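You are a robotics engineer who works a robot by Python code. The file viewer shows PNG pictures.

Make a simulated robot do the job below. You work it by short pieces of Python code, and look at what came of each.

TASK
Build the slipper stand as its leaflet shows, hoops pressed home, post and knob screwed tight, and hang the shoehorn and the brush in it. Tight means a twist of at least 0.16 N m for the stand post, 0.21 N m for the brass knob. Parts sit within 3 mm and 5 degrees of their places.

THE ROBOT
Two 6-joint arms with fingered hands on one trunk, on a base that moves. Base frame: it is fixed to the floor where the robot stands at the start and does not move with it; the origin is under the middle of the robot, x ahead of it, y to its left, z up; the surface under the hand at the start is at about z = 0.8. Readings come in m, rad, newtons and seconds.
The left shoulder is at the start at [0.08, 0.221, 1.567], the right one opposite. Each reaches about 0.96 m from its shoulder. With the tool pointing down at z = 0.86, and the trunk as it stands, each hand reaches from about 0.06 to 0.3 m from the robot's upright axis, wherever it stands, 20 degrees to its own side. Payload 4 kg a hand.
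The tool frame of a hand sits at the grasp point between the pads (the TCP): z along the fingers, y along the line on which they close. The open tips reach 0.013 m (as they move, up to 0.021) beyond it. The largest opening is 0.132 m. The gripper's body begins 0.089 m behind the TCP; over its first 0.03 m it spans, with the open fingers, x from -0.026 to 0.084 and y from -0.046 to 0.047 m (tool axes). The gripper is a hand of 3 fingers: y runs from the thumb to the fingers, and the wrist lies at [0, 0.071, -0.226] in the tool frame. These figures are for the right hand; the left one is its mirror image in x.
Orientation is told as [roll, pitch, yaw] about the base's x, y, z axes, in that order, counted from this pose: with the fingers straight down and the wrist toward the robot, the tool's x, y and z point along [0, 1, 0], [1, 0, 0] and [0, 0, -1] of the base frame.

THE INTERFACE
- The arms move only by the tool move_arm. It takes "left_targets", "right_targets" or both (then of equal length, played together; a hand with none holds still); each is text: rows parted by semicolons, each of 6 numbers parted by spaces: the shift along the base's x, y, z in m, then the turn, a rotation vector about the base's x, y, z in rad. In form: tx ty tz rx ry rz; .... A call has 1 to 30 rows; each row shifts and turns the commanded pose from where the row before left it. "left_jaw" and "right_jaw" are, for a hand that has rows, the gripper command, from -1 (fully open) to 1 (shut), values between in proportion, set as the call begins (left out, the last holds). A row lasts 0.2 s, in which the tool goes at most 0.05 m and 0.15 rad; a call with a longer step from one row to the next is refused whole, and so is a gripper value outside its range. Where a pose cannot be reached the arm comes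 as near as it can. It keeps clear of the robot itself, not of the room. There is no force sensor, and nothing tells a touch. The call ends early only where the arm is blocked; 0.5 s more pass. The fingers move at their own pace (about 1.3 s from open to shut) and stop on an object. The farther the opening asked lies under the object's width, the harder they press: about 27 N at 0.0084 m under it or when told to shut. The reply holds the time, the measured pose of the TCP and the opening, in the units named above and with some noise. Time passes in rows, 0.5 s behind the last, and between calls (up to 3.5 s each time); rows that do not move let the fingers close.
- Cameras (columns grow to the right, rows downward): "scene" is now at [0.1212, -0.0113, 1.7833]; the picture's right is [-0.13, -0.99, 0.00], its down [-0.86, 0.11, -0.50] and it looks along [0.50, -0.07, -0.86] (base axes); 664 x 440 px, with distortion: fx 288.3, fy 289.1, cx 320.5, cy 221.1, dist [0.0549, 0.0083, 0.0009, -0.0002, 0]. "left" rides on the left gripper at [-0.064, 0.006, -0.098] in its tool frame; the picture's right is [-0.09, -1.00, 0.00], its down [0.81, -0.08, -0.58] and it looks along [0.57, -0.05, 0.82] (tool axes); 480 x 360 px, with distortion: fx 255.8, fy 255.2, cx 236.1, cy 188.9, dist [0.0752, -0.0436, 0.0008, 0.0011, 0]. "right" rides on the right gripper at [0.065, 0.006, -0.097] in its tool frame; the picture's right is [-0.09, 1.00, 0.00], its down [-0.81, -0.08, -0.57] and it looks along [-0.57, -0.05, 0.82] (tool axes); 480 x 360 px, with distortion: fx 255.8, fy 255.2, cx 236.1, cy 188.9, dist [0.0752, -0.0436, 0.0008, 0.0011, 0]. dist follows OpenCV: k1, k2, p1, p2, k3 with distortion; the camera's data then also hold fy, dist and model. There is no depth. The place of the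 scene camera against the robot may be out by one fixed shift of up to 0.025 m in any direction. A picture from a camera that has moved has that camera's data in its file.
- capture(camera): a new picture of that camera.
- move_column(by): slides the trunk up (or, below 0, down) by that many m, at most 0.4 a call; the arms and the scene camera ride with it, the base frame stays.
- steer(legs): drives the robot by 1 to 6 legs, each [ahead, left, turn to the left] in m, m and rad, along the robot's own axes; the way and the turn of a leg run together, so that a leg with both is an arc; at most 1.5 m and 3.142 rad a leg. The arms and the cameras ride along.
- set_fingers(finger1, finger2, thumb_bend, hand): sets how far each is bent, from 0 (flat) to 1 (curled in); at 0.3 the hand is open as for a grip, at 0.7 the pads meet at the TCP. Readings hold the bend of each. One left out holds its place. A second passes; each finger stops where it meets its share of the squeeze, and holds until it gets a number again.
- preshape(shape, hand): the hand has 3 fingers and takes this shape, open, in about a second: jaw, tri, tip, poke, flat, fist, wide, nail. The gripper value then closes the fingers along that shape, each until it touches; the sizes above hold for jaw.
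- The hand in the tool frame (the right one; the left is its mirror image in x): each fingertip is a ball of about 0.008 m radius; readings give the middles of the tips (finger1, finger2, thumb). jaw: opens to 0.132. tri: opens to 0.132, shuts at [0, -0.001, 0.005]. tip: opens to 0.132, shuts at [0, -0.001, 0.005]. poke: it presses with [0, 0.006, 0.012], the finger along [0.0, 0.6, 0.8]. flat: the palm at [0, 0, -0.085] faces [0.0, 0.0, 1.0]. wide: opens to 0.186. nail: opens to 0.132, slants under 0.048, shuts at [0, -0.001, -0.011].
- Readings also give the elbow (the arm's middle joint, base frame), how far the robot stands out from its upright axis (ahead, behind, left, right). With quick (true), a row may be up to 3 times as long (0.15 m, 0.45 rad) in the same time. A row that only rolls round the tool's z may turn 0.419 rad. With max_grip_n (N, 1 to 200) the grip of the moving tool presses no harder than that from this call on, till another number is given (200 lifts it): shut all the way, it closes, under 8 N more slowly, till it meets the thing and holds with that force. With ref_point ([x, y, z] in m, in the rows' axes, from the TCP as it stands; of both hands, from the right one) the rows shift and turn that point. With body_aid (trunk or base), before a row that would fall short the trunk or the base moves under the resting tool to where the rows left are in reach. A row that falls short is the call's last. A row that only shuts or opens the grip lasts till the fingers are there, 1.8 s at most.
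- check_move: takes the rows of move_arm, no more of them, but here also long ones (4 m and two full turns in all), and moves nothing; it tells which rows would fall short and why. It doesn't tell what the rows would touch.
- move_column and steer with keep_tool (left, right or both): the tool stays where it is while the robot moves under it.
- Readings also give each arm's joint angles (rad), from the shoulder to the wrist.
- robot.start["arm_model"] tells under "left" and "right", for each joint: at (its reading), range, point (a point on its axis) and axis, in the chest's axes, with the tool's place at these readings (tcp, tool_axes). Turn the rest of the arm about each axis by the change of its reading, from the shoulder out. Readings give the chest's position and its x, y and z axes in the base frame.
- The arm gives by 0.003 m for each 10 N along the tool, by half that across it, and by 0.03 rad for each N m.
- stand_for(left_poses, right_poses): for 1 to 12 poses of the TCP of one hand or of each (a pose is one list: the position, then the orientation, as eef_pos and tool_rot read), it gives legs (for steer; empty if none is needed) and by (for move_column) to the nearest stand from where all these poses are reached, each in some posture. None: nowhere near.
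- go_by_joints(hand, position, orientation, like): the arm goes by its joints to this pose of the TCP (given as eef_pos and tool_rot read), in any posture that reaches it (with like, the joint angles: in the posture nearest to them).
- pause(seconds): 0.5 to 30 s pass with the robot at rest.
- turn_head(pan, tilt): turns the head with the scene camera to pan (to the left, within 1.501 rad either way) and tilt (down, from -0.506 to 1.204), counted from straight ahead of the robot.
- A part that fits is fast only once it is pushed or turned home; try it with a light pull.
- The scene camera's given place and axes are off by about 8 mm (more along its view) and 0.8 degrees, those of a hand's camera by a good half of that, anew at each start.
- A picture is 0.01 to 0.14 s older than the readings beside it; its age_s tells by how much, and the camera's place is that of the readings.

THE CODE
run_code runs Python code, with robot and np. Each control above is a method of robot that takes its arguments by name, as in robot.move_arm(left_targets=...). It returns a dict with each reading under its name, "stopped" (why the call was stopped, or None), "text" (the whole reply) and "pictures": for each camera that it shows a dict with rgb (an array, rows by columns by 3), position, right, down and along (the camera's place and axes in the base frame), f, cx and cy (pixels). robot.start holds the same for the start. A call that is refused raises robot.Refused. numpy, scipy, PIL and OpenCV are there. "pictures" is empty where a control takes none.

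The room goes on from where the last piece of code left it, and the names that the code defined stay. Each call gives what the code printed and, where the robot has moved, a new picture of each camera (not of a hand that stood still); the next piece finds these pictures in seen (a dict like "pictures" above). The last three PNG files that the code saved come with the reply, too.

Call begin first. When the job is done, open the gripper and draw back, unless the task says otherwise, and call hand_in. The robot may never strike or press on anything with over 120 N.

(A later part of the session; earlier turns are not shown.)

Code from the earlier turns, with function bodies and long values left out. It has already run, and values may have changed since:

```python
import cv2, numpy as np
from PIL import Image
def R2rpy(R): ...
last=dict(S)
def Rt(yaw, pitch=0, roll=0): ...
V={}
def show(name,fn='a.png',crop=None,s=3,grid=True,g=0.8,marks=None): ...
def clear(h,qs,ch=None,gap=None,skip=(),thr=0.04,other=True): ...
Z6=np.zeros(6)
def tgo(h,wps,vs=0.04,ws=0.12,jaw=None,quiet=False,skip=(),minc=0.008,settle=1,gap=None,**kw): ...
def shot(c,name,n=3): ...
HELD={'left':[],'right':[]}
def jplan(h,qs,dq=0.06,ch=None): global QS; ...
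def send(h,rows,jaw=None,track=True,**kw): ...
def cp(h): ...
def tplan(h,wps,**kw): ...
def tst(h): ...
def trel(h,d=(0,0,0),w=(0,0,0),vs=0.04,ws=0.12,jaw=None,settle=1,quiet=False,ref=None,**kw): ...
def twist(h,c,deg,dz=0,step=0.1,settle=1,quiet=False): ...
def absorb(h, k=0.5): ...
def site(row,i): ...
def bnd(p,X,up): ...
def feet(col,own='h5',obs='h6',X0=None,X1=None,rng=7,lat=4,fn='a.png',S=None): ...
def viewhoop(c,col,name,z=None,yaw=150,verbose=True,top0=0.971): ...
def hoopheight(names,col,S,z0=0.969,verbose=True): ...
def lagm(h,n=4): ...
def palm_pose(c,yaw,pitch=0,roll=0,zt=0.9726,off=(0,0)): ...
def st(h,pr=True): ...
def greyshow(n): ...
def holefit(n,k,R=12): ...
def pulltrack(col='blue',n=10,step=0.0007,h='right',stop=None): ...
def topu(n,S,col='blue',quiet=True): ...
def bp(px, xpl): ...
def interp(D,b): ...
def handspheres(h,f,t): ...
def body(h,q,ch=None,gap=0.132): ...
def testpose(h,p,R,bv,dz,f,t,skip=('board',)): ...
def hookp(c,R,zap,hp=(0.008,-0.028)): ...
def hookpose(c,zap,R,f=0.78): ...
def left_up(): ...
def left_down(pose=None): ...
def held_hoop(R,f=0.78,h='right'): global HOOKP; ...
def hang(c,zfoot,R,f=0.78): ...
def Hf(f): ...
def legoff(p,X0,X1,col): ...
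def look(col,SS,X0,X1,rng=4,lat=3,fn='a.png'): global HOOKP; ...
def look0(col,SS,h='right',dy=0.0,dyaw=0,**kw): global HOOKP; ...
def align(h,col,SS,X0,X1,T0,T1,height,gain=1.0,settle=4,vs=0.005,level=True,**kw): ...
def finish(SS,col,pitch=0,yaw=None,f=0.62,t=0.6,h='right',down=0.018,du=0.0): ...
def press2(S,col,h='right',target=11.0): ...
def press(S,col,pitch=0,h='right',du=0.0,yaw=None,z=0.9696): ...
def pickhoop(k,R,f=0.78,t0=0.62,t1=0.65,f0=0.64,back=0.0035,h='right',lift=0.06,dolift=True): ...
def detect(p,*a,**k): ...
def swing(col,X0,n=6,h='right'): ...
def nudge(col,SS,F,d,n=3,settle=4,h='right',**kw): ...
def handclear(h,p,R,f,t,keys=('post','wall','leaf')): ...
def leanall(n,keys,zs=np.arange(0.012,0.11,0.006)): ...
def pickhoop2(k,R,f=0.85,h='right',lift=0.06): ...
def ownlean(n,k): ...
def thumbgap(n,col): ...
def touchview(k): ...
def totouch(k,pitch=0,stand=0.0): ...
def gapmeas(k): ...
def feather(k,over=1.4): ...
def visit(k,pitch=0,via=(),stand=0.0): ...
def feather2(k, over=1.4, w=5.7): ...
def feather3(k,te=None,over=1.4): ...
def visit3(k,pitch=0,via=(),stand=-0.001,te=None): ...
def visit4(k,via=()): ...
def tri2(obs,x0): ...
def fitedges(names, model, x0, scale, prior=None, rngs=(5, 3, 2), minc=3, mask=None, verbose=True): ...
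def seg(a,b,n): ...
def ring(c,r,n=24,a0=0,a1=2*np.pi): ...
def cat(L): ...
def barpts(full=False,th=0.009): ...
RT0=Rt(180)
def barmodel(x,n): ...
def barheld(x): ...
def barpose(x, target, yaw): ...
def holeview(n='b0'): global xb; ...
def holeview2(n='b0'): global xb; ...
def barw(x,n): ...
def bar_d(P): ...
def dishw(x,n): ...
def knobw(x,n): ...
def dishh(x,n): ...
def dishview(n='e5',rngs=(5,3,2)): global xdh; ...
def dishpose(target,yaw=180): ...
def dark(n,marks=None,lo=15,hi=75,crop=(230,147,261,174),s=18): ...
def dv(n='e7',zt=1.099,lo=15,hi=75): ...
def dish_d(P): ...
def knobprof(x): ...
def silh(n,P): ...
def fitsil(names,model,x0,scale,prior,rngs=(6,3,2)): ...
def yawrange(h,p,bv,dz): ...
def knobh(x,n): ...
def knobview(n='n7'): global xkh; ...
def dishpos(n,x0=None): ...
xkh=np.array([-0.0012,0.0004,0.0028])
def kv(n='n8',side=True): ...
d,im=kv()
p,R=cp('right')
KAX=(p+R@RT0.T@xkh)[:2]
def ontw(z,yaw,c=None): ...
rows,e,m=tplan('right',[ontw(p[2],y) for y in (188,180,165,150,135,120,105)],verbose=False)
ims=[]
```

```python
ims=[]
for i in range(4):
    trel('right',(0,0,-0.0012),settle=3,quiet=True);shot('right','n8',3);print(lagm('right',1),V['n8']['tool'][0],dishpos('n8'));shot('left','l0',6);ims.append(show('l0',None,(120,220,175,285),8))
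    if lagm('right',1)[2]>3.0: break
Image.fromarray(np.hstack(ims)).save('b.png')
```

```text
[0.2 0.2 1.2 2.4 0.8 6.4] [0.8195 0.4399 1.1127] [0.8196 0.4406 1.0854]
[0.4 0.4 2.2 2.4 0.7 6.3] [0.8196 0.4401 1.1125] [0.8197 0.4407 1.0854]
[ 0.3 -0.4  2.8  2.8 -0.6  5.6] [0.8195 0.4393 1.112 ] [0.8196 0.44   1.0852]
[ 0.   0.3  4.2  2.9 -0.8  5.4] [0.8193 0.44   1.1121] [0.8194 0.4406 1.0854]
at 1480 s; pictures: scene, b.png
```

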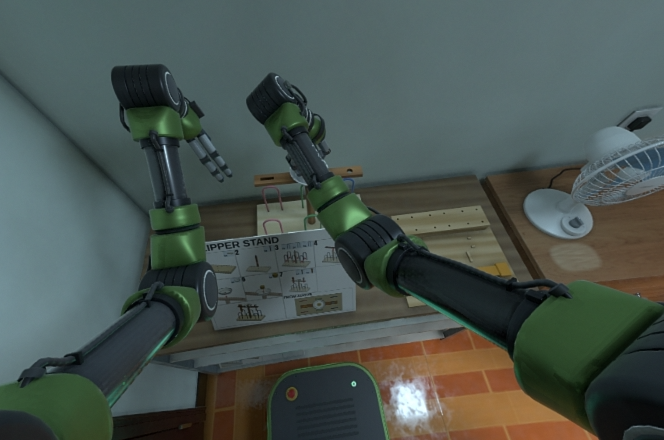

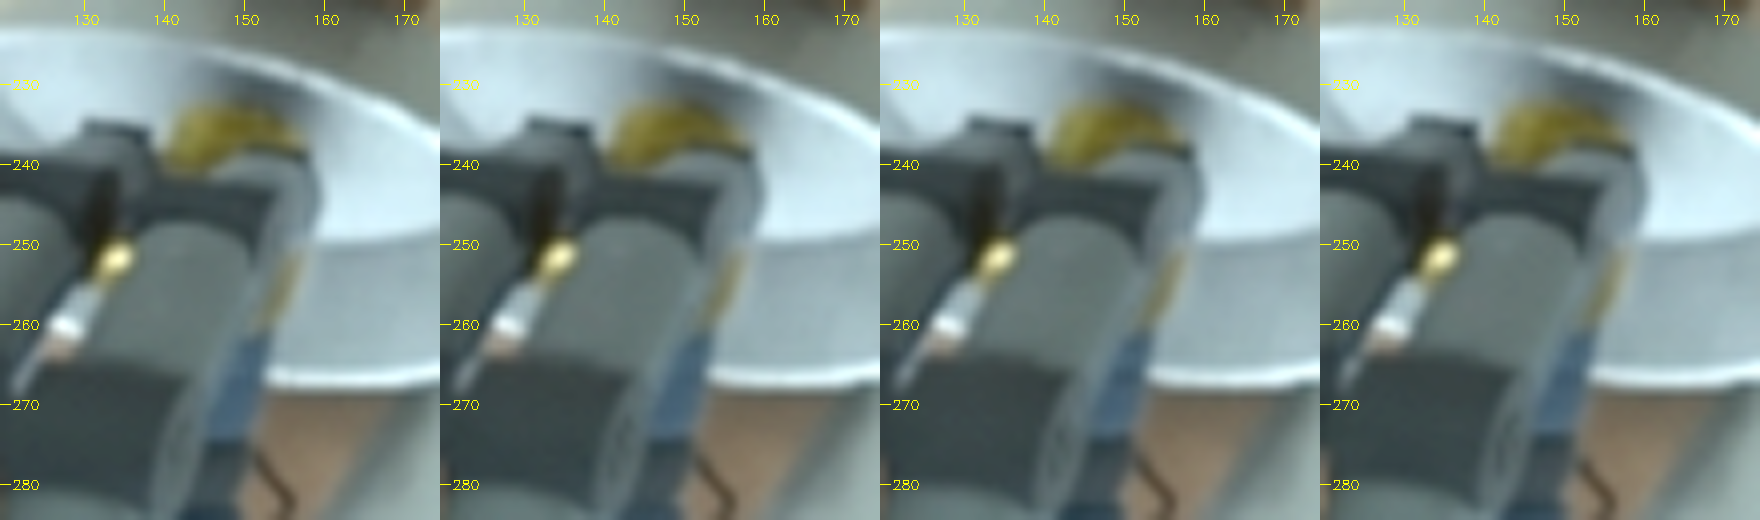

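```python
def lmon(n='l0',k=4):
    shot('left',n,k);a=np.asarray(V[n]['rgb']).astype(np.float32)
    def track(c,w):
        T=LREF[int(c[1])-w:int(c[1])+w+1,int(c[0])-w:int(c[0])+w+1];S=a[int(c[1])-w-12:int(c[1])+w+13,int(c[0])-w-12:int(c[0])+w+13]
        m=cv2.matchTemplate(S,T,cv2.TM_CCOEFF_NORMED);j,i=np.unravel_index(m.argmax(),m.shape);o=[]
        for v in (m[j,max(i-1,0):i+2],m[max(j-1,0):j+2,i]): o.append(0.5*(v[0]-v[2])/(v[0]-2*v[1]+v[2]) if len(v)==3 else 0)
        return np.round([i-12+o[0],j-12+o[1]],1)
    return dict(bar=track((176,176),9),board=track((290,46),9),hoop=track((186,18),5))
shot('left','lref',10);LREF=np.asarray(V['lref']['rgb']).astype(np.float32);print(lmon())
trel('right',(0,0,0.003),settle=2,quiet=True)
send('right',[Z6],jaw=0.4);send('right',[Z6]);tst('right')
KAX=np.array([0.8195,0.4408])
def back(z,y0=186):
    y=np.degrees(R2rpy(cp('right')[1])[2])%360
    tgo('right',[ontw(z,yy) for yy in np.linspace(y,y0,7)[1:]],skip=('post','dish'),quiet=True,ws=0.11,settle=2,minc=0.004)
back(1.1125);tst('right');shot('right','k0',6);print(lmon('k0l',8))
show('k0','a.png',(120,30,370,250),4);show('k0l','b.png',(120,220,175,285),10)
```

```text
{'bar': array([-0., -0.]), 'board': array([-0., -0.]), 'hoop': array([0., 0.])}
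right t 1481.7 uvz [0.8178 0.4396 1.1129] rpy [  0.   -0.1 108.4] gap 0.0392 lag [-1.5 -0.1  1.9  1.   0.3  6.3]
right t 1485.8 uvz [0.8216 0.4414 1.1134] rpy [   0.3    0.1 -174. ] gap 0.0392 lag [ 0.9  0.9  0.9 -4.9 -1.5 -0.1]
{'bar': array([-0.1, -0.8]), 'board': array([-0.1, -0.2]), 'hoop': array([-0.2, -0.4])}
at 1486 s; pictures: scene, right, a.png, b.png
```

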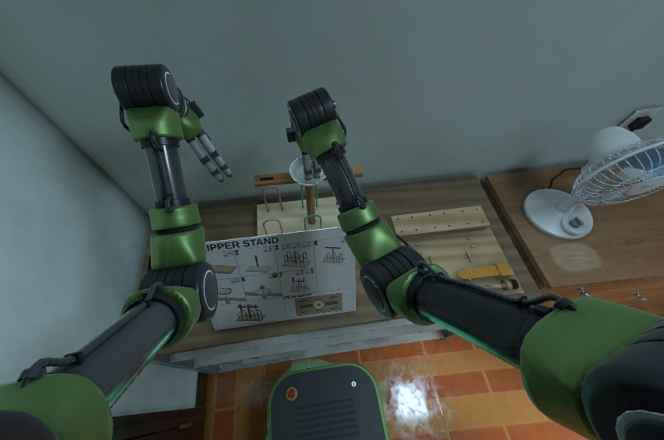

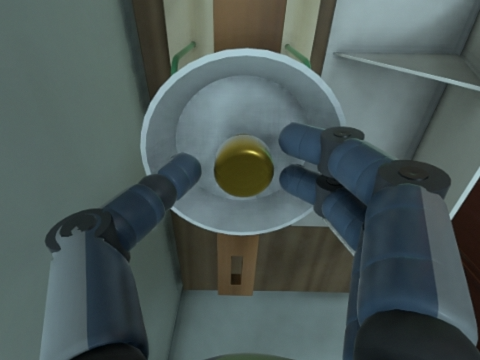

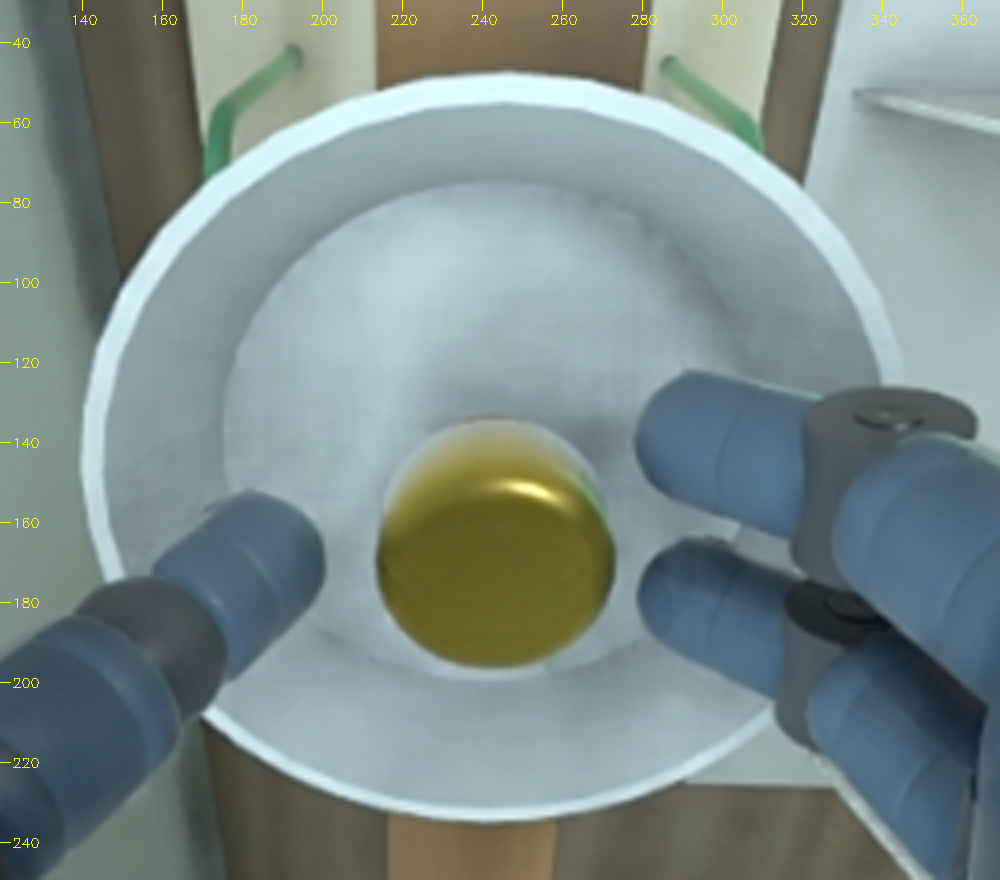

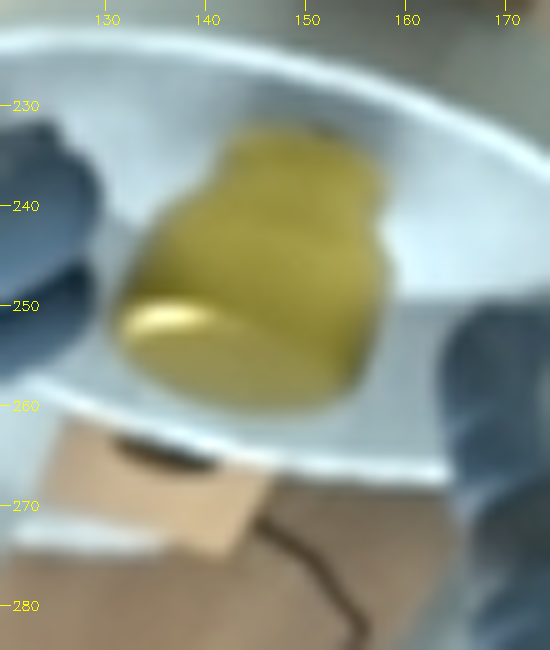

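```python
def trk(ref,n,c,w,r=6):
    A=np.asarray(V[ref]['rgb']).astype(np.float32);a=np.asarray(V[n]['rgb']).astype(np.float32);w=np.broadcast_to(w,2)
    T=A[c[1]-w[1]:c[1]+w[1]+1,c[0]-w[0]:c[0]+w[0]+1];S=a[c[1]-w[1]-r:c[1]+w[1]+r+1,c[0]-w[0]-r:c[0]+w[0]+r+1]
    k=4;T=cv2.resize(T,None,fx=k,fy=k,interpolation=cv2.INTER_CUBIC);S=cv2.resize(S,None,fx=k,fy=k,interpolation=cv2.INTER_CUBIC)
    m=cv2.matchTemplate(S,T,cv2.TM_CCOEFF_NORMED);j,i=np.unravel_index(m.argmax(),m.shape);o=[]
    for v in (m[j,max(i-1,0):i+2],m[max(j-1,0):j+2,i]): o.append(0.5*(v[0]-v[2])/(v[0]-2*v[1]+v[2]) if len(v)==3 else 0)
    return np.round([(i+o[0])/k-r,(j+o[1])/k-r],2)
def knobh_px(n): return trk('k0l',n,(145,252),(15,12))-trk('k0l',n,(140,224),(22,4))*[0,1]
NST=[0]
def kstroke(z,F=9,deg=-80,n=2,dz=-0.0012):
    send('right',[Z6],jaw=1,max_grip_n=F);l1=lagm('right',1);ok=True
    for i in range(n):
        twist('right',KAX,deg/n,dz if i==0 else 0,step=0.09,settle=1,quiet=True);m=lmon(k=2)
        if abs(m['bar'][0]-m['board'][0])>1.5 or abs(m['board']).max()>1.2: ok=False;break
    l2=lagm('right',1);g=last['right_finger_gap'];b=last['right_bend']
    send('right',[Z6],jaw=0.4);send('right',[Z6]);l3=lagm('right',1)
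    back(z);m=lmon('k1l',8);NST[0]+=1
    print(NST[0],'t',last['time'],'gap',g,b,'lag grip',l1[[2,5]],'end',l2[[0,1,2,5]],'rel',l3[[0,1,2,5]],'knob px',knobh_px('k1l'),m);return ok
for i in range(3):
    if not kstroke(1.1122): break
show('k1l','b.png',(120,220,175,285),10)
```

```text
1 t 1497.4 gap 0.0222 [0.64, 0.63, 0.63] lag grip [1.  0.4] end [-0.2 -0.4  1.6  4.9] rel [0.2 0.3 1.1 5.1] knob px [-0.03 -0.04] {'bar': array([-0.1, -0.9]), 'board': array([-0.1, -0.2]), 'hoop': array([-0.3, -0.4])}
2 t 1509.0 gap 0.0227 [0.63, 0.63, 0.63] lag grip [ 1.3 -0.6] end [-0.2  0.2  2.5  5. ] rel [0.2 0.5 2.6 4.1] knob px [ 0.04 -0.19] {'bar': array([-0. , -0.7]), 'board': array([-0.1, -0.2]), 'hoop': array([-0.2, -0.3])}
3 t 1520.5 gap 0.0223 [0.64, 0.63, 0.63] lag grip [1.7 4.1] end [0.5 0.2 2.8 0.9] rel [ 0.8  0.3  2.9 -0.7] knob px [ 0.03 -0.27] {'bar': array([-0.1, -0.8]), 'board': array([-0.1, -0.1]), 'hoop': array([-0.3, -0.3])}
at 1520 s; pictures: scene, b.png
```

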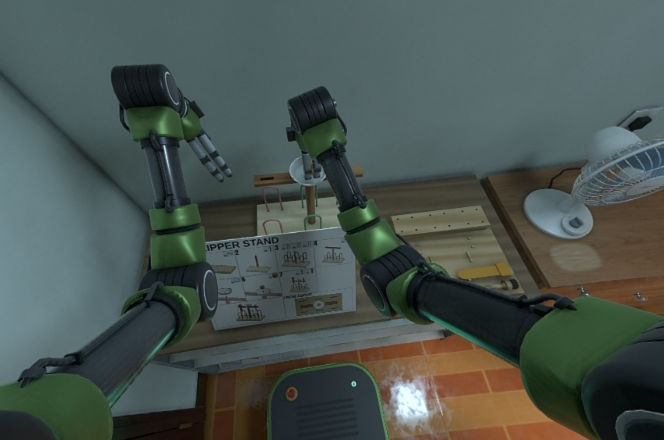

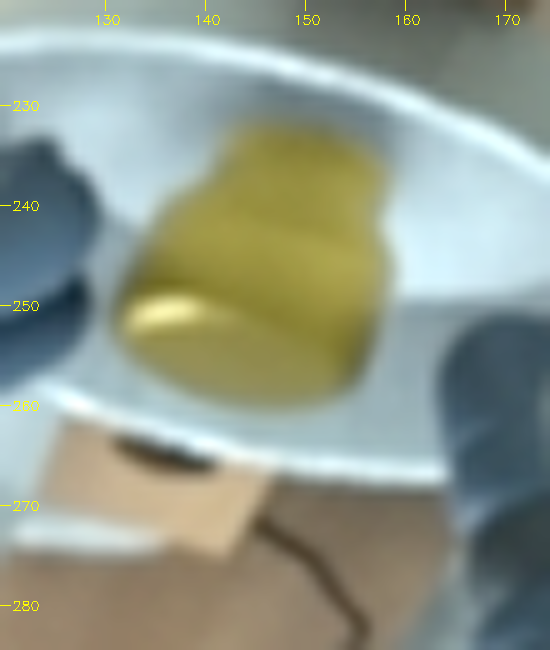

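```python
def knobh_px(n): return trk('k0l',n,(139,252),(7,4))-trk('k0l',n,(140,224),(22,4))*[0,1],trk('k0l',n,(145,259),(7,3))[1]
print(knobh_px('k1l'))
for i in range(4):
    if not kstroke(1.1116,F=10): break
show('k1l','b.png',(120,220,175,285),10)
```

```text
(array([ 0.13, -0.61]), np.float64(-0.59))
4 t 1531.8 gap 0.0226 [0.64, 0.63, 0.63] lag grip [ 2.9 -0.1] end [-0.  -0.5  3.6  1.3] rel [ 0.6  0.4  3.4 -0.3] knob px (array([ 0.29, -0.78]), np.float64(-0.93)) {'bar': array([-0.1, -0.8]), 'board': array([-0.1, -0.2]), 'hoop': array([-0.2, -0.4])}
5 t 1543.0 gap 0.0237 [0.63, 0.63, 0.63] lag grip [ 2.5 -1.6] end [1.3 0.2 2.9 2.1] rel [0.7 1.5 3.1 3.8] knob px (array([ 0.33, -0.93]), np.float64(-1.14)) {'bar': array([-0. , -0.8]), 'board': array([-0.1, -0.2]), 'hoop': array([-0.2, -0.3])}
6 t 1554.5 gap 0.0217 [0.64, 0.63, 0.63] lag grip [2.5 0.2] end [ 0.5 -0.2  3.8  4.2] rel [1.3 0.9 4.6 3.4] knob px (array([ 0.18, -1.14]), np.float64(-1.33)) {'bar': array([-0.1, -0.9]), 'board': array([-0.1, -0.2]), 'hoop': array([-0.3, -0.4])}
7 t 1565.8 gap 0.0234 [0.63, 0.63, 0.63] lag grip [2.5 0.8] end [0.6 0.5 4.6 5.2] rel [0.8 0.7 4.6 2.8] knob px (array([ 0.49, -1.33]), np.float64(-1.71)) {'bar': array([-0. , -0.8]), 'board': array([-0.1, -0.2]), 'hoop': array([-0.2, -0.4])}
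at 1566 s; pictures: scene, b.png
```

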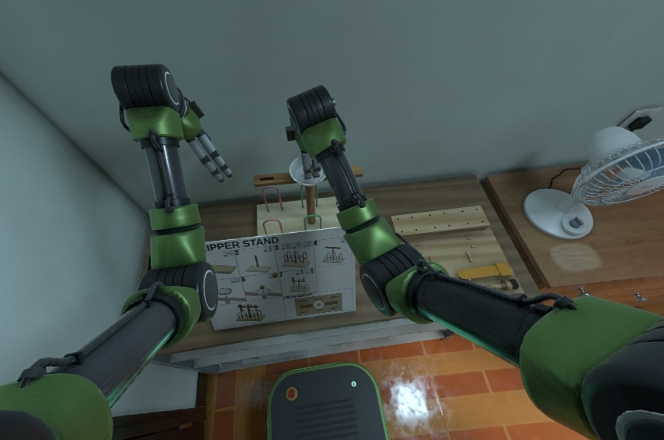

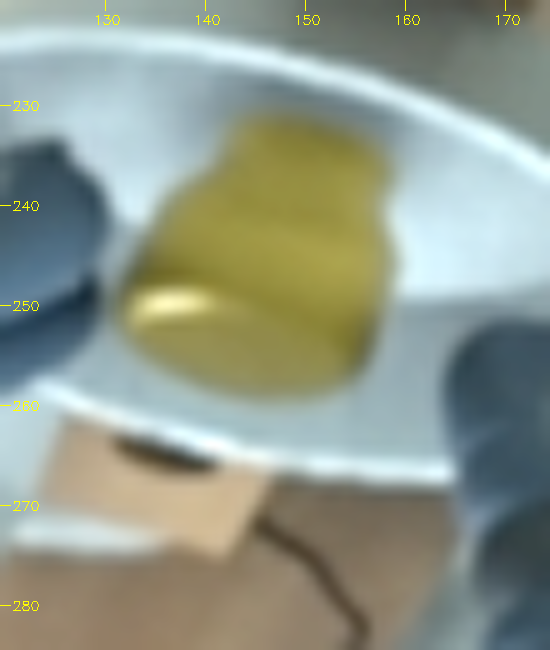

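```python
print(absorb('right',1.0));tgo('right',[ontw(1.1105,186)],skip=('post','dish'),settle=3,minc=0.004);print(lagm('right',1))
for i in range(3):
    if not kstroke(1.1102,F=10,n=4,dz=-0.0005): break
show('k1l','b.png',(120,220,175,285),10)
```

```text
[ 2.8364  0.782   3.673  -0.6439  4.9196 -5.5831]
near {'bar': (np.float64(0.004), 'held', 0)}
right t 1566.7 uvz [0.8205 0.4399 1.1124] rpy [   0.1    0.2 -173.9] gap 0.0396 lag [-0.2 -0.7  1.9 -1.6 -4.2  2. ]
[-1.5 -0.4  1.9 -1.5 -3.6  3.7]
Traceback (most recent call last):
  File "code247", line 3, in <module>
    if not kstroke(1.1102,F=10,n=4,dz=-0.0005): break
           ~~~~~~~^^^^^^^^^^^^^^^^^^^^^^^^^^^^
  File "code245", line 17, in kstroke
    back(z);m=lmon('k1l',8);NST[0]+=1
    ~~~~^^^
  File "code244", line 15, in back
    tgo('right',[ontw(z,yy) for yy in np.linspace(y,y0,7)[1:]],skip=('post','dish'),quiet=True,ws=0.11,settle=2,minc=0.004)
    ~~~^^^^^^^^^^^^^^^^^^^^^^^^^^^^^^^^^^^^^^^^^^^^^^^^^^^^^^^^^^^^^^^^^^^^^^^^^^^^^^^^^^^^^^^^^^^^^^^^^^^^^^^^^^^^^^^^^^^^
  File "code17", line 65, in tgo
    if any(v[0]<minc for v in cl.values()): raise RuntimeError('clearance %s'%cl)
                                            ^^^^^^^^^^^^^^^^^^^^^^^^^^^^^^^^^^^^^
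RuntimeError: clearance {'bar': (np.float64(0.003), 'held', 0)}
at 1575 s; pictures: scene, right
```

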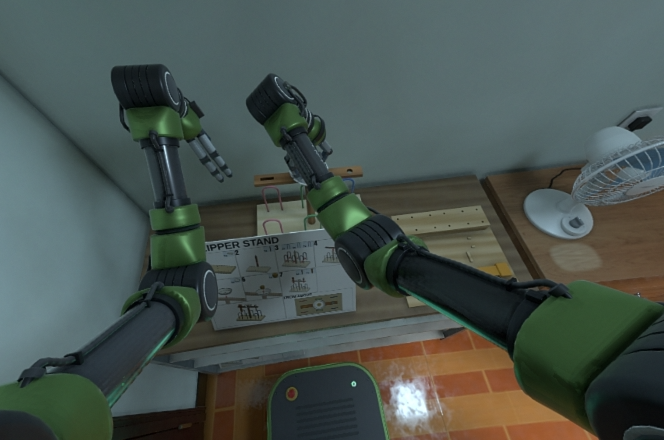

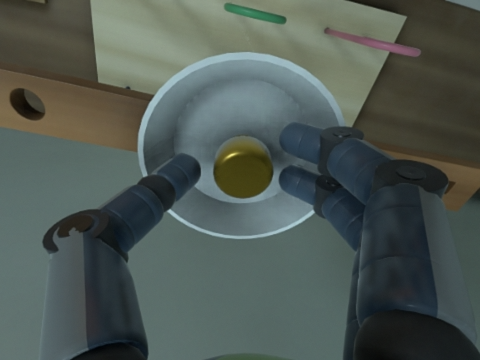

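```python
HELD['right']=[];print(lmon(),lagm('right',1))
back(1.1102);NST[0]+=1;print(lmon('k1l',8),knobh_px('k1l'),lagm('right',1))
for i in range(2):
    if not kstroke(1.1100,F=10,n=4,dz=-0.0005): break
show('k1l','b.png',(120,220,175,285),10)
```

```text
{'bar': array([-0. , -0.8]), 'board': array([-0.1, -0.1]), 'hoop': array([-0.3, -0.3])} [-1.   0.4  0.8 -1.3 -0.2  8.1]
{'bar': array([-0.1, -0.8]), 'board': array([-0.1, -0.2]), 'hoop': array([-0.2, -0.4])} (array([ 0.55, -1.5 ]), np.float64(-1.86)) [ 0.   0.5  0.4  5.  -2.5  2.4]
9 t 1591.4 gap 0.025 [0.64, 0.64, 0.62] lag grip [0.2 2.6] end [-1.4  0.6  0.4  3.6] rel [-1.2 -0.5  0.   2.3] knob px (array([ 0.62, -1.72]), np.float64(-1.99)) {'bar': array([-0. , -0.7]), 'board': array([-0. , -0.2]), 'hoop': array([-0.2, -0.4])}
10 t 1603.9 gap 0.0231 [0.64, 0.64, 0.63] lag grip [0.5 2.4] end [-0.2  0.6  1.2  4.5] rel [-1.1  1.2  1.2  3.7] knob px (array([ 0.64, -2.04]), np.float64(-2.17)) {'bar': array([-0.1, -0.9]), 'board': array([-0.1, -0.2]), 'hoop': array([-0.3, -0.4])}
at 1604 s; pictures: scene, right, b.png
```

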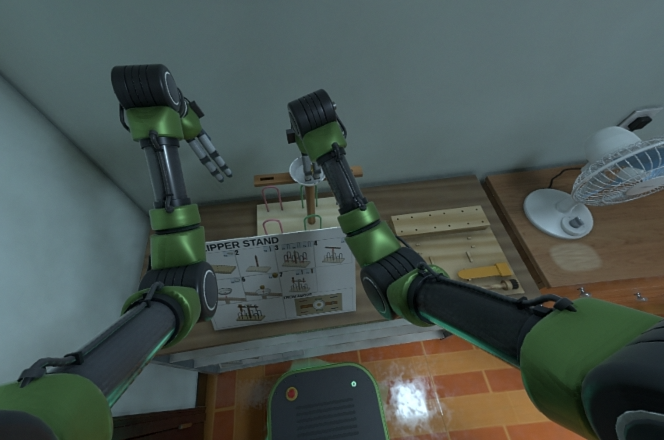

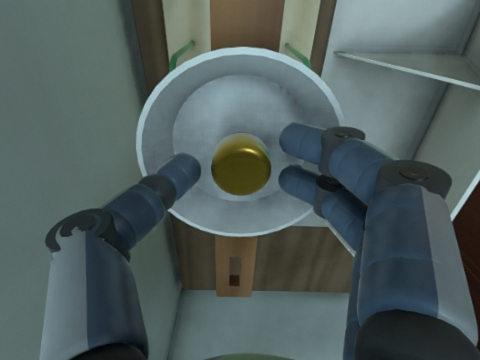

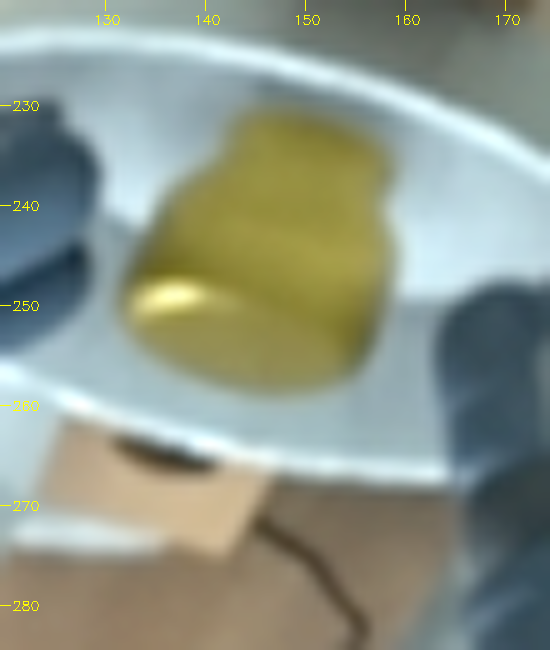

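```python
def kstroke(z,F=10,deg=-80,n=4,dz=-0.0005,stopif=1.6):
    send('right',[Z6],jaw=1,max_grip_n=F);shot('right','g_a',2);l1=lagm('right',1);ok=True;log=[]
    for i in range(n):
        twist('right',KAX,deg/n,dz if i==0 else 0,step=0.09,settle=1,quiet=True);m=lmon(k=2);shot('right','g_b',2)
        f1=trk('g_a','g_b',(292,146),(14,8),8);th=trk('g_a','g_b',(178,188),(12,8),8);f2=trk('g_a','g_b',(290,188),(8,6),8)
        log.append('f1%s f2%s th%s'%(f1.round(1),f2.round(1),th.round(1)))
        if abs(m['bar'][0]-m['board'][0])>1.5 or abs(m['board']).max()>1.2: ok=False;break
    l2=lagm('right',1);g=last['right_finger_gap'];b=last['right_bend']
    send('right',[Z6],jaw=0.4);send('right',[Z6]);l3=lagm('right',1)
    back(z);m=lmon('k1l',8);NST[0]+=1
    print(NST[0],'t',last['time'],'gap',g,b,'lag grip',l1[[2,5]],'end',l2[[0,1,2,5]],'rel',l3[[0,1,2,5]],'knob px',knobh_px('k1l'),m);print('   ',' | '.join(log));return ok
for i in range(3):
    if not kstroke(1.1095): break
show('k1l','b.png',(120,220,175,285),10);Image.fromarray(np.hstack([show(k,None,(160,100,330,240),4) for k in ('g_a','g_b')])).save('a.png')
```

```text
11 t 1616.7 gap 0.0241 [0.64, 0.64, 0.62] lag grip [1.5 1.4] end [-0.7  0.4  0.5  3.2] rel [-1.5  1.3  1.   3.2] knob px (array([ 0.88, -2.2 ]), np.float64(-2.42)) {'bar': array([-0.1, -0.8]), 'board': array([-0.1, -0.2]), 'hoop': array([-0.2, -0.4])}
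    f1[-0.5  1.7] f2[-0.2  0.5] th[-0.6 -0.8] | f1[-0.8  1.4] f2[-0.2  0.7] th[-2.  -2.4] | f1[-0.9  0.7] f2[-0.5  0.9] th[-4.7 -4.2] | f1[-1.  -0.1] f2[ 0.8 -2.7] th[-0.4 -0.2]
12 t 1629.8 gap 0.0236 [0.64, 0.64, 0.62] lag grip [ 1.1 -3.2] end [0.2 1.  0.6 0.5] rel [0.2 1.1 0.8 0.6] knob px (array([ 0.9 , -2.33]), np.float64(-2.58)) {'bar': array([-0.1, -0.8]), 'board': array([-0.1, -0.2]), 'hoop': array([-0.2, -0.4])}
    f1[-0.6  1.6] f2[-0.6 -0.4] th[-1.2 -1.5] | f1[-1.1  1.3] f2[-0.8  0.1] th[-2.7 -2.8] | f1[-0.6  0.2] f2[-0.1 -1. ] th[-3.2 -3.1] | f1[-1.  -0.3] f2[-0.3 -1.3] th[-1.3 -0.6]
13 t 1642.1 gap 0.0222 [0.64, 0.63, 0.63] lag grip [1.8 5.2] end [-0.3  1.1  1.1  7.2] rel [-0.5  1.4  1.3  5.7] knob px (array([ 1.02, -2.59]), np.float64(-2.84)) {'bar': array([-0. , -0.7]), 'board': array([-0.1, -0.2]), 'hoop': array([-0.2, -0.4])}
    f1[-1.7  1. ] f2[-1.   0.3] th[-2.9 -1.7] | f1[-1.8  1.3] f2[-0.8  0.7] th[-4.4 -2.5] | f1[-1.7 -0.1] f2[-0.7  0.5] th[-5.8 -3.3] | f1[-1.7 -0.7] f2[ 0.4 -3.2] th[-8.  -1.7]
at 1642 s; pictures: scene, b.png, a.png
```

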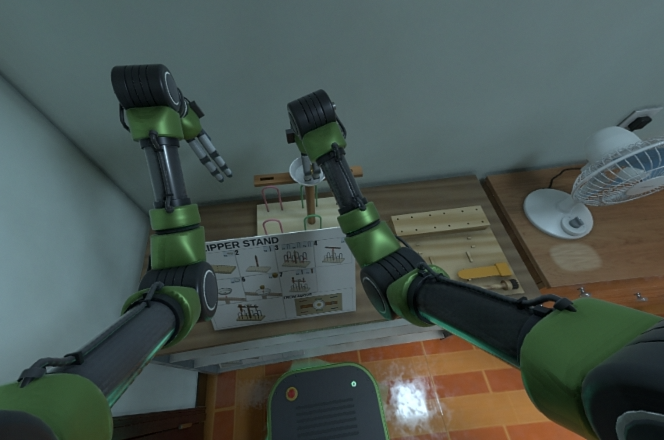

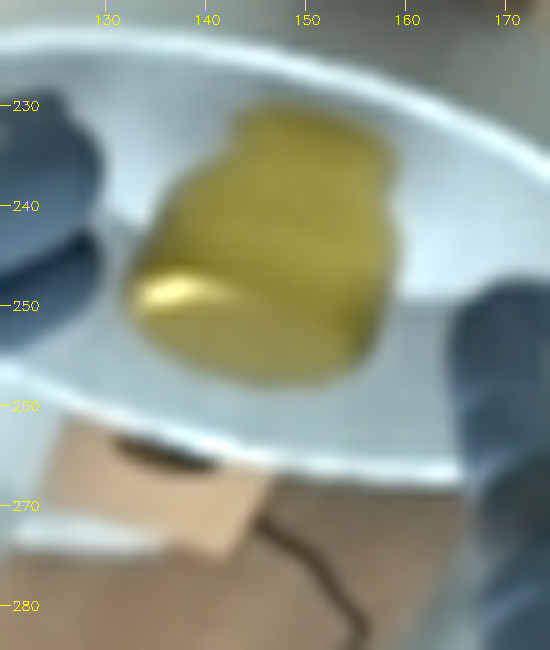

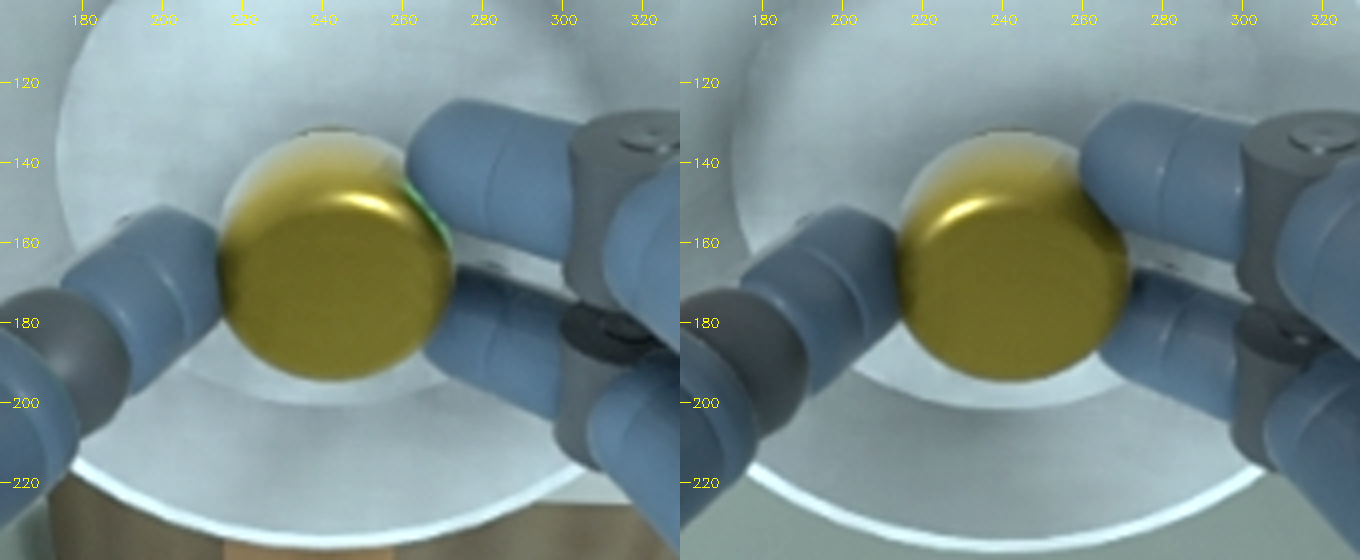

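```python
for i in range(3):
    if not kstroke(1.1088): break
show('k1l','b.png',(120,220,175,285),10);Image.fromarray(np.hstack([show(k,None,(160,100,330,240),4) for k in ('g_a','g_b')])).save('a.png')
```

```text
14 t 1654.5 gap 0.0221 [0.64, 0.64, 0.63] lag grip [ 1.2 -0.8] end [ 0.9  0.8  1.  -0.1] rel [0.2 1.2 1.3 0.5] knob px (array([ 1.33, -2.85]), np.float64(-3.14)) {'bar': array([ 0. , -0.6]), 'board': array([-0. , -0.2]), 'hoop': array([-0.1, -0.4])}
    f1[-0.5  1.3] f2[-0.4 -0.2] th[-2.2 -2. ] | f1[-0.5  1.7] f2[-0.3  0.1] th[-3.4 -2.9] | f1[-0.8  0.2] f2[-0.9  0.6] th[-4.8 -4.4] | f1[-0.8 -1. ] f2[ 0.2 -2.1] th[-8.  -1.9]
15 t 1667.2 gap 0.0234 [0.64, 0.64, 0.63] lag grip [1.2 1.8] end [-0.5  0.4  0.8 -1.2] rel [-0.1  1.3  1.3 -0.8] knob px (array([ 1.35, -3.11]), np.float64(-3.34)) {'bar': array([-0.1, -0.8]), 'board': array([-0.1, -0.2]), 'hoop': array([-0.2, -0.4])}
    f1[-0.7  1.6] f2[-0.8 -0.1] th[-2.8 -1.9] | f1[-1.2  2.1] f2[-0.8  0.3] th[-4.3 -2.7] | f1[-1.3  0.2] f2[-1.2  0.8] th[-5.7 -3.4] | f1[-1.3 -0.8] f2[ 0.4 -4.4] th[-8. -0.]
16 t 1679.4 gap 0.023 [0.64, 0.64, 0.63] lag grip [1.2 4.6] end [-0.1  1.4  1.9  1. ] rel [-0.1  1.6  2.1  0.7] knob px (array([ 1.22, -3.22]), np.float64(-3.56)) {'bar': array([-0.1, -1. ]), 'board': array([-0.1, -0.2]), 'hoop': array([-0.3, -0.5])}
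    f1[-0.7  0.6] f2[-0.3 -0.5] th[-2.2 -2.1] | f1[-0.8  1. ] f2[-0.4  0.3] th[-3.4 -3. ] | f1[-1.  0.] f2[-0.5 -0.9] th[-4.9 -3.9] | f1[-1.2 -0.4] f2[-0.8 -2.4] th[-5.7 -4.3]
at 1679 s; pictures: scene, b.png, a.png
```

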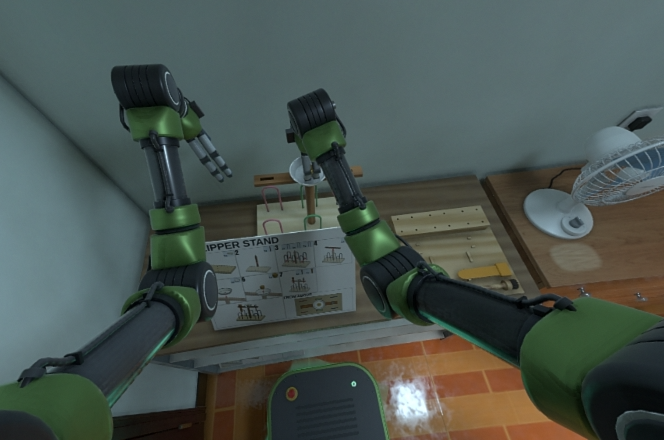

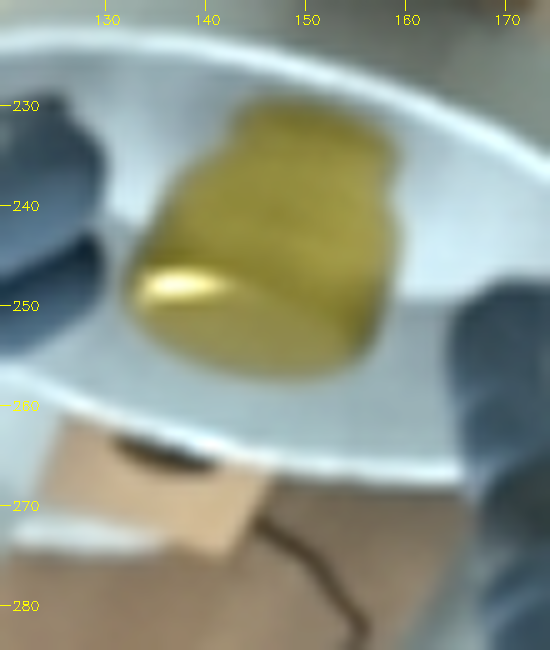

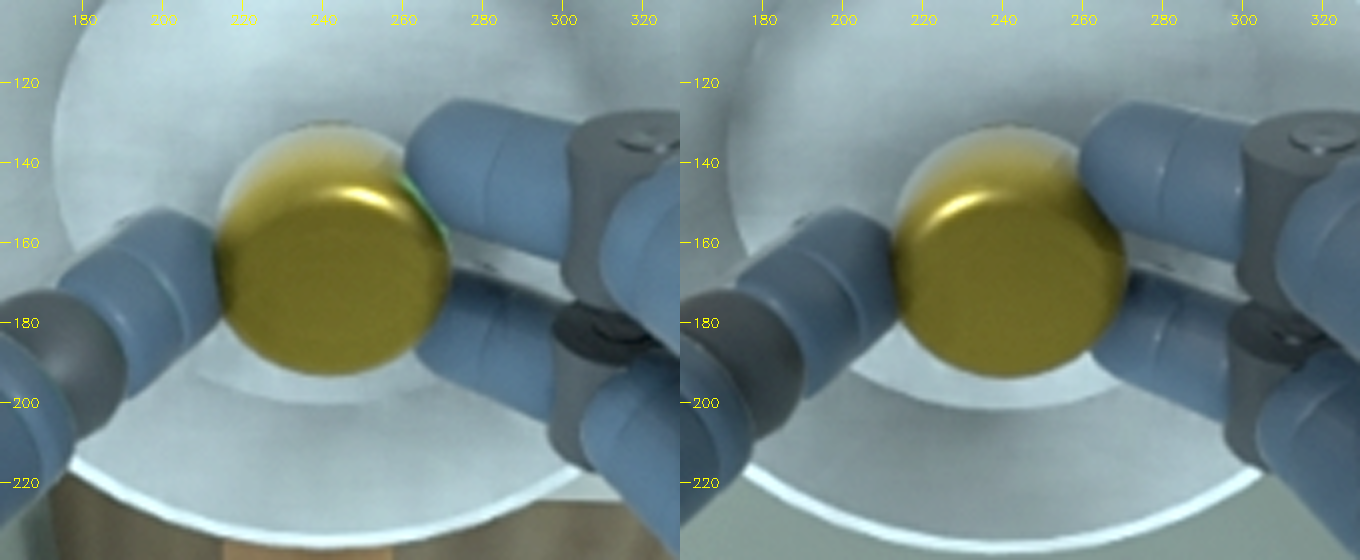

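```python
for i in range(2):
    if not kstroke(1.1075): break
show('k1l','b.png',(120,220,175,285),10);Image.fromarray(np.hstack([show(k,None,(160,100,330,240),4) for k in ('g_a','g_b')])).save('a.png')
```

```text
17 t 1692.1 gap 0.0225 [0.63, 0.64, 0.63] lag grip [1.9 4.4] end [1.1 1.6 2.9 3.1] rel [0.3 1.5 2.4 4.5] knob px (array([ 1.15, -3.32]), np.float64(-3.77)) {'bar': array([-0.2, -1. ]), 'board': array([-0.1, -0.2]), 'hoop': array([-0.3, -0.4])}
    f1[-1.1  0.8] f2[-0.8 -0.3] th[-2.2 -2. ] | f1[-1.5  0.6] f2[-0.8 -0.1] th[-3.7 -3. ] | f1[-1.5 -0.4] f2[-0.9  0.1] th[-5.6 -3.9] | f1[-1.5 -1.4] f2[-0. -3.] th[-8.  -1.5]
18 t 1704.9 gap 0.0213 [0.63, 0.64, 0.64] lag grip [ 1.5 -4.6] end [1.7 0.9 1.9 2.3] rel [0.5 2.  3.2 3.6] knob px (array([ 1.59, -3.73]), np.float64(-3.98)) {'bar': array([-0.1,  0.8]), 'board': array([-0.1, -0.2]), 'hoop': array([-0.3, -0.4])}
    f1[-1.2  0.8] f2[-1.2  0.1] th[-1.8 -1.9] | f1[-1.7  1.4] f2[-1. -0.] th[-2.8 -2.6] | f1[-1.6 -0.8] f2[-1.  -0.5] th[-5.5 -3.8] | f1[-1.7 -2. ] f2[-0.4 -3. ] th[-8.  -2.1]
at 1705 s; pictures: scene, b.png, a.png
```

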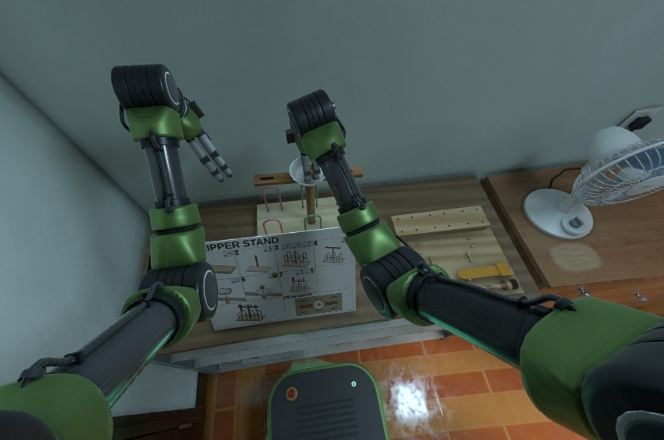

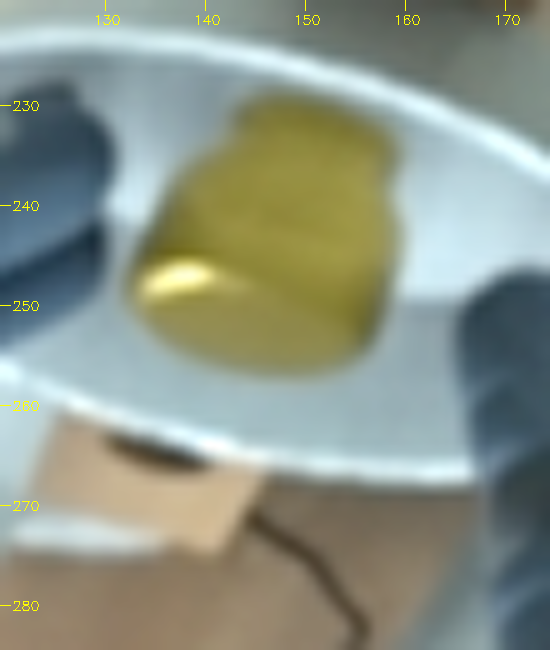

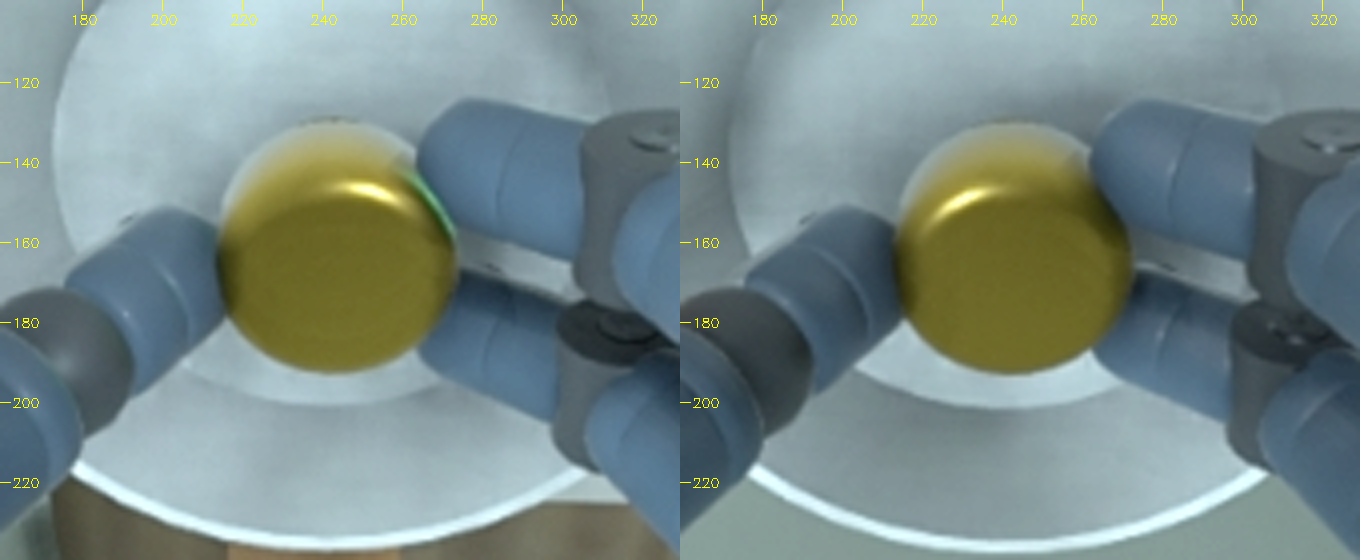

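```python
print(absorb('right',1.0));tgo('right',[ontw(1.1072,186)],skip=('post','dish'),settle=3,minc=0.004);print(lagm('right',1))
def tight(n=4,deg=-15,F=200):
    send('right',[Z6],jaw=1,max_grip_n=F);send('right',[Z6]);shot('right','g_a',2);print('grip',lagm('right',1),last['right_bend'],last['right_finger_gap'],lmon(k=2))
    for i in range(n):
        twist('right',KAX,deg,-0.0001,step=0.07,settle=2,quiet=True);m=lmon(k=3);shot('right','g_b',4)
        print(' step',i,lagm('right',1),last['right_bend'],last['right_finger_gap'],m)
        if abs(m['bar'][0]-m['board'][0])>1.5 or abs(m['board']).max()>0.9: break
    l2=lagm('right',1);send('right',[Z6],jaw=0.4);send('right',[Z6]*2);l3=lagm('right',1);shot('right','g_c',4)
    print('spring-back',(l2-l3).round(1),lmon(k=3))
tight()
Image.fromarray(np.hstack([show(k,None,(160,100,330,240),3.5) for k in ('g_a','g_b','g_c')])).save('a.png')
```

```text
[ 0.836   1.901   2.7198  0.6701 -1.5116 -1.6817]
near {'bar': (np.float64(0.015), 'ftip', 0)}
right t 1705.8 uvz [0.8201 0.4406 1.107 ] rpy [   0.     0.  -173.5] gap 0.0401 lag [-0.6  0.1 -0.2  0.  -0.   8. ]
[-0.1  0.4 -0.6  0.1  0.6  7.5]
grip [-0.1 -0.9 -1.   0.3 -1.   8.5] [0.65, 0.64, 0.63] 0.0226 {'bar': array([-0.3, -0. ]), 'board': array([-0.2, -0.3]), 'hoop': array([-0.1, -0.6])}
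 step 0 [-0.6 -1.5 -1.1 -1.5 -0.3  5.9] [0.65, 0.64, 0.63] 0.0226 {'bar': array([0.2, 1.2]), 'board': array([-0. , -0.4]), 'hoop': array([ 0. , -0.7])}
 step 1 [-0.3 -0.1 -1.  -4.2 -1.8  6.6] [0.65, 0.64, 0.63] 0.0228 {'bar': array([0.1, 1.8]), 'board': array([-0.2, -0.2]), 'hoop': array([-0.4, -0.5])}
 step 2 [ 0.1  0.  -0.7  0.9 -0.8  4.3] [0.65, 0.64, 0.63] 0.0228 {'bar': array([0.3, 2. ]), 'board': array([-0.1, -0.4]), 'hoop': array([-0. , -0.8])}
 step 3 [-1.2 -0.4 -1.2 -6.  -3.1  6.5] [0.66, 0.64, 0.63] 0.0229 {'bar': array([0.6, 1.7]), 'board': array([-0.2, -0.2]), 'hoop': array([-0.4, -0.4])}
spring-back [-1.   0.6 -0.2 -1.4 -1.   4.3] {'bar': array([0.3, 2.2]), 'board': array([-0.1, -0.1]), 'hoop': array([-0.3, -0.3])}
at 1717 s; pictures: scene, right, a.png
```

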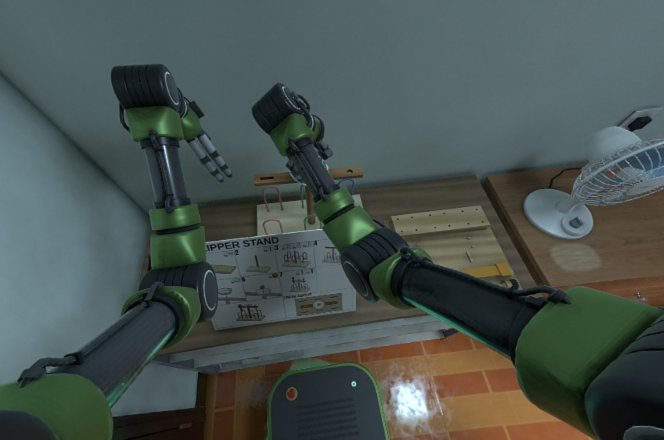

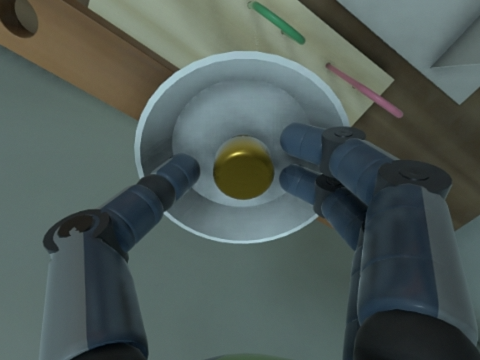

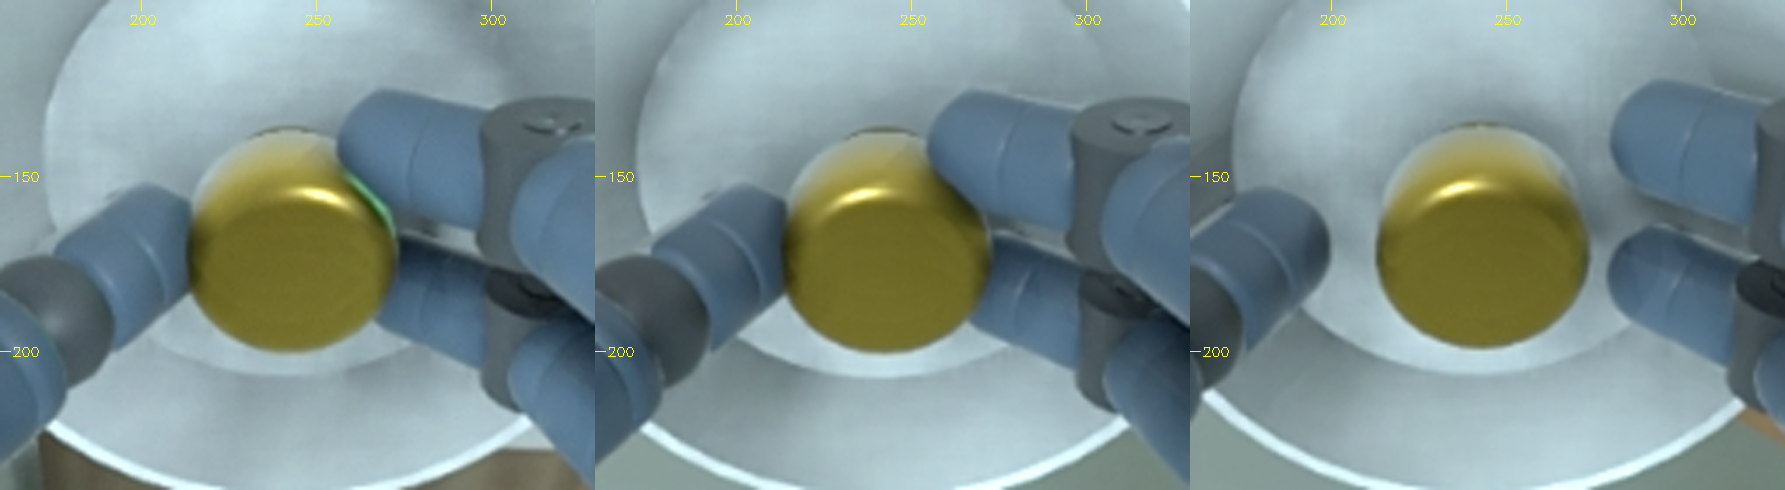

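```python
back(1.1075,180);print(lmon('k1l',8),knobh_px('k1l'),lagm('right',1))
tight(3)
Image.fromarray(np.hstack([show(k,None,(160,100,330,240),3.5) for k in ('g_a','g_b','g_c')])).save('a.png')
```

```text
{'bar': array([0.2, 2. ]), 'board': array([-0.1, -0.2]), 'hoop': array([-0.4, -0.5])} (array([ 1.56, -3.8 ]), np.float64(-4.03)) [ 1.1  0.1 -0.7  1.2 -3.3  0.9]
grip [ 0.5  1.5 -1.1  3.6 -2.1  1.5] [0.64, 0.64, 0.63] 0.0222 {'bar': array([-0. ,  1.8]), 'board': array([-0.2, -0.2]), 'hoop': array([-0.4, -0.5])}
 step 0 [ 0.4  1.3 -1.4  3.5 -8.7  9. ] [0.64, 0.64, 0.63] 0.0225 {'bar': array([0.2, 2.7]), 'board': array([-0.2, -0.2]), 'hoop': array([ 0. , -0.5])}
 step 1 [ 0.7  1.1 -0.2  0.  -1.9  6.5] [0.64, 0.64, 0.63] 0.0225 {'bar': array([0.1, 2.9]), 'board': array([-0.4, -0.1]), 'hoop': array([-0.7,  0. ])}
 step 2 [-0.1  0.2 -0.7 -0.7 -0.7 16.2] [0.64, 0.64, 0.63] 0.0228 {'bar': array([0.5, 2.6]), 'board': array([-0.3, -0.2]), 'hoop': array([-0.7, -0.1])}
spring-back [ 0.4 -0.5  0.  -0.8 -0.6  9.2] {'bar': array([0.7, 2.5]), 'board': array([-0.2, -0.1]), 'hoop': array([-0.3, -0.4])}
at 1728 s; pictures: scene, right, a.png
```

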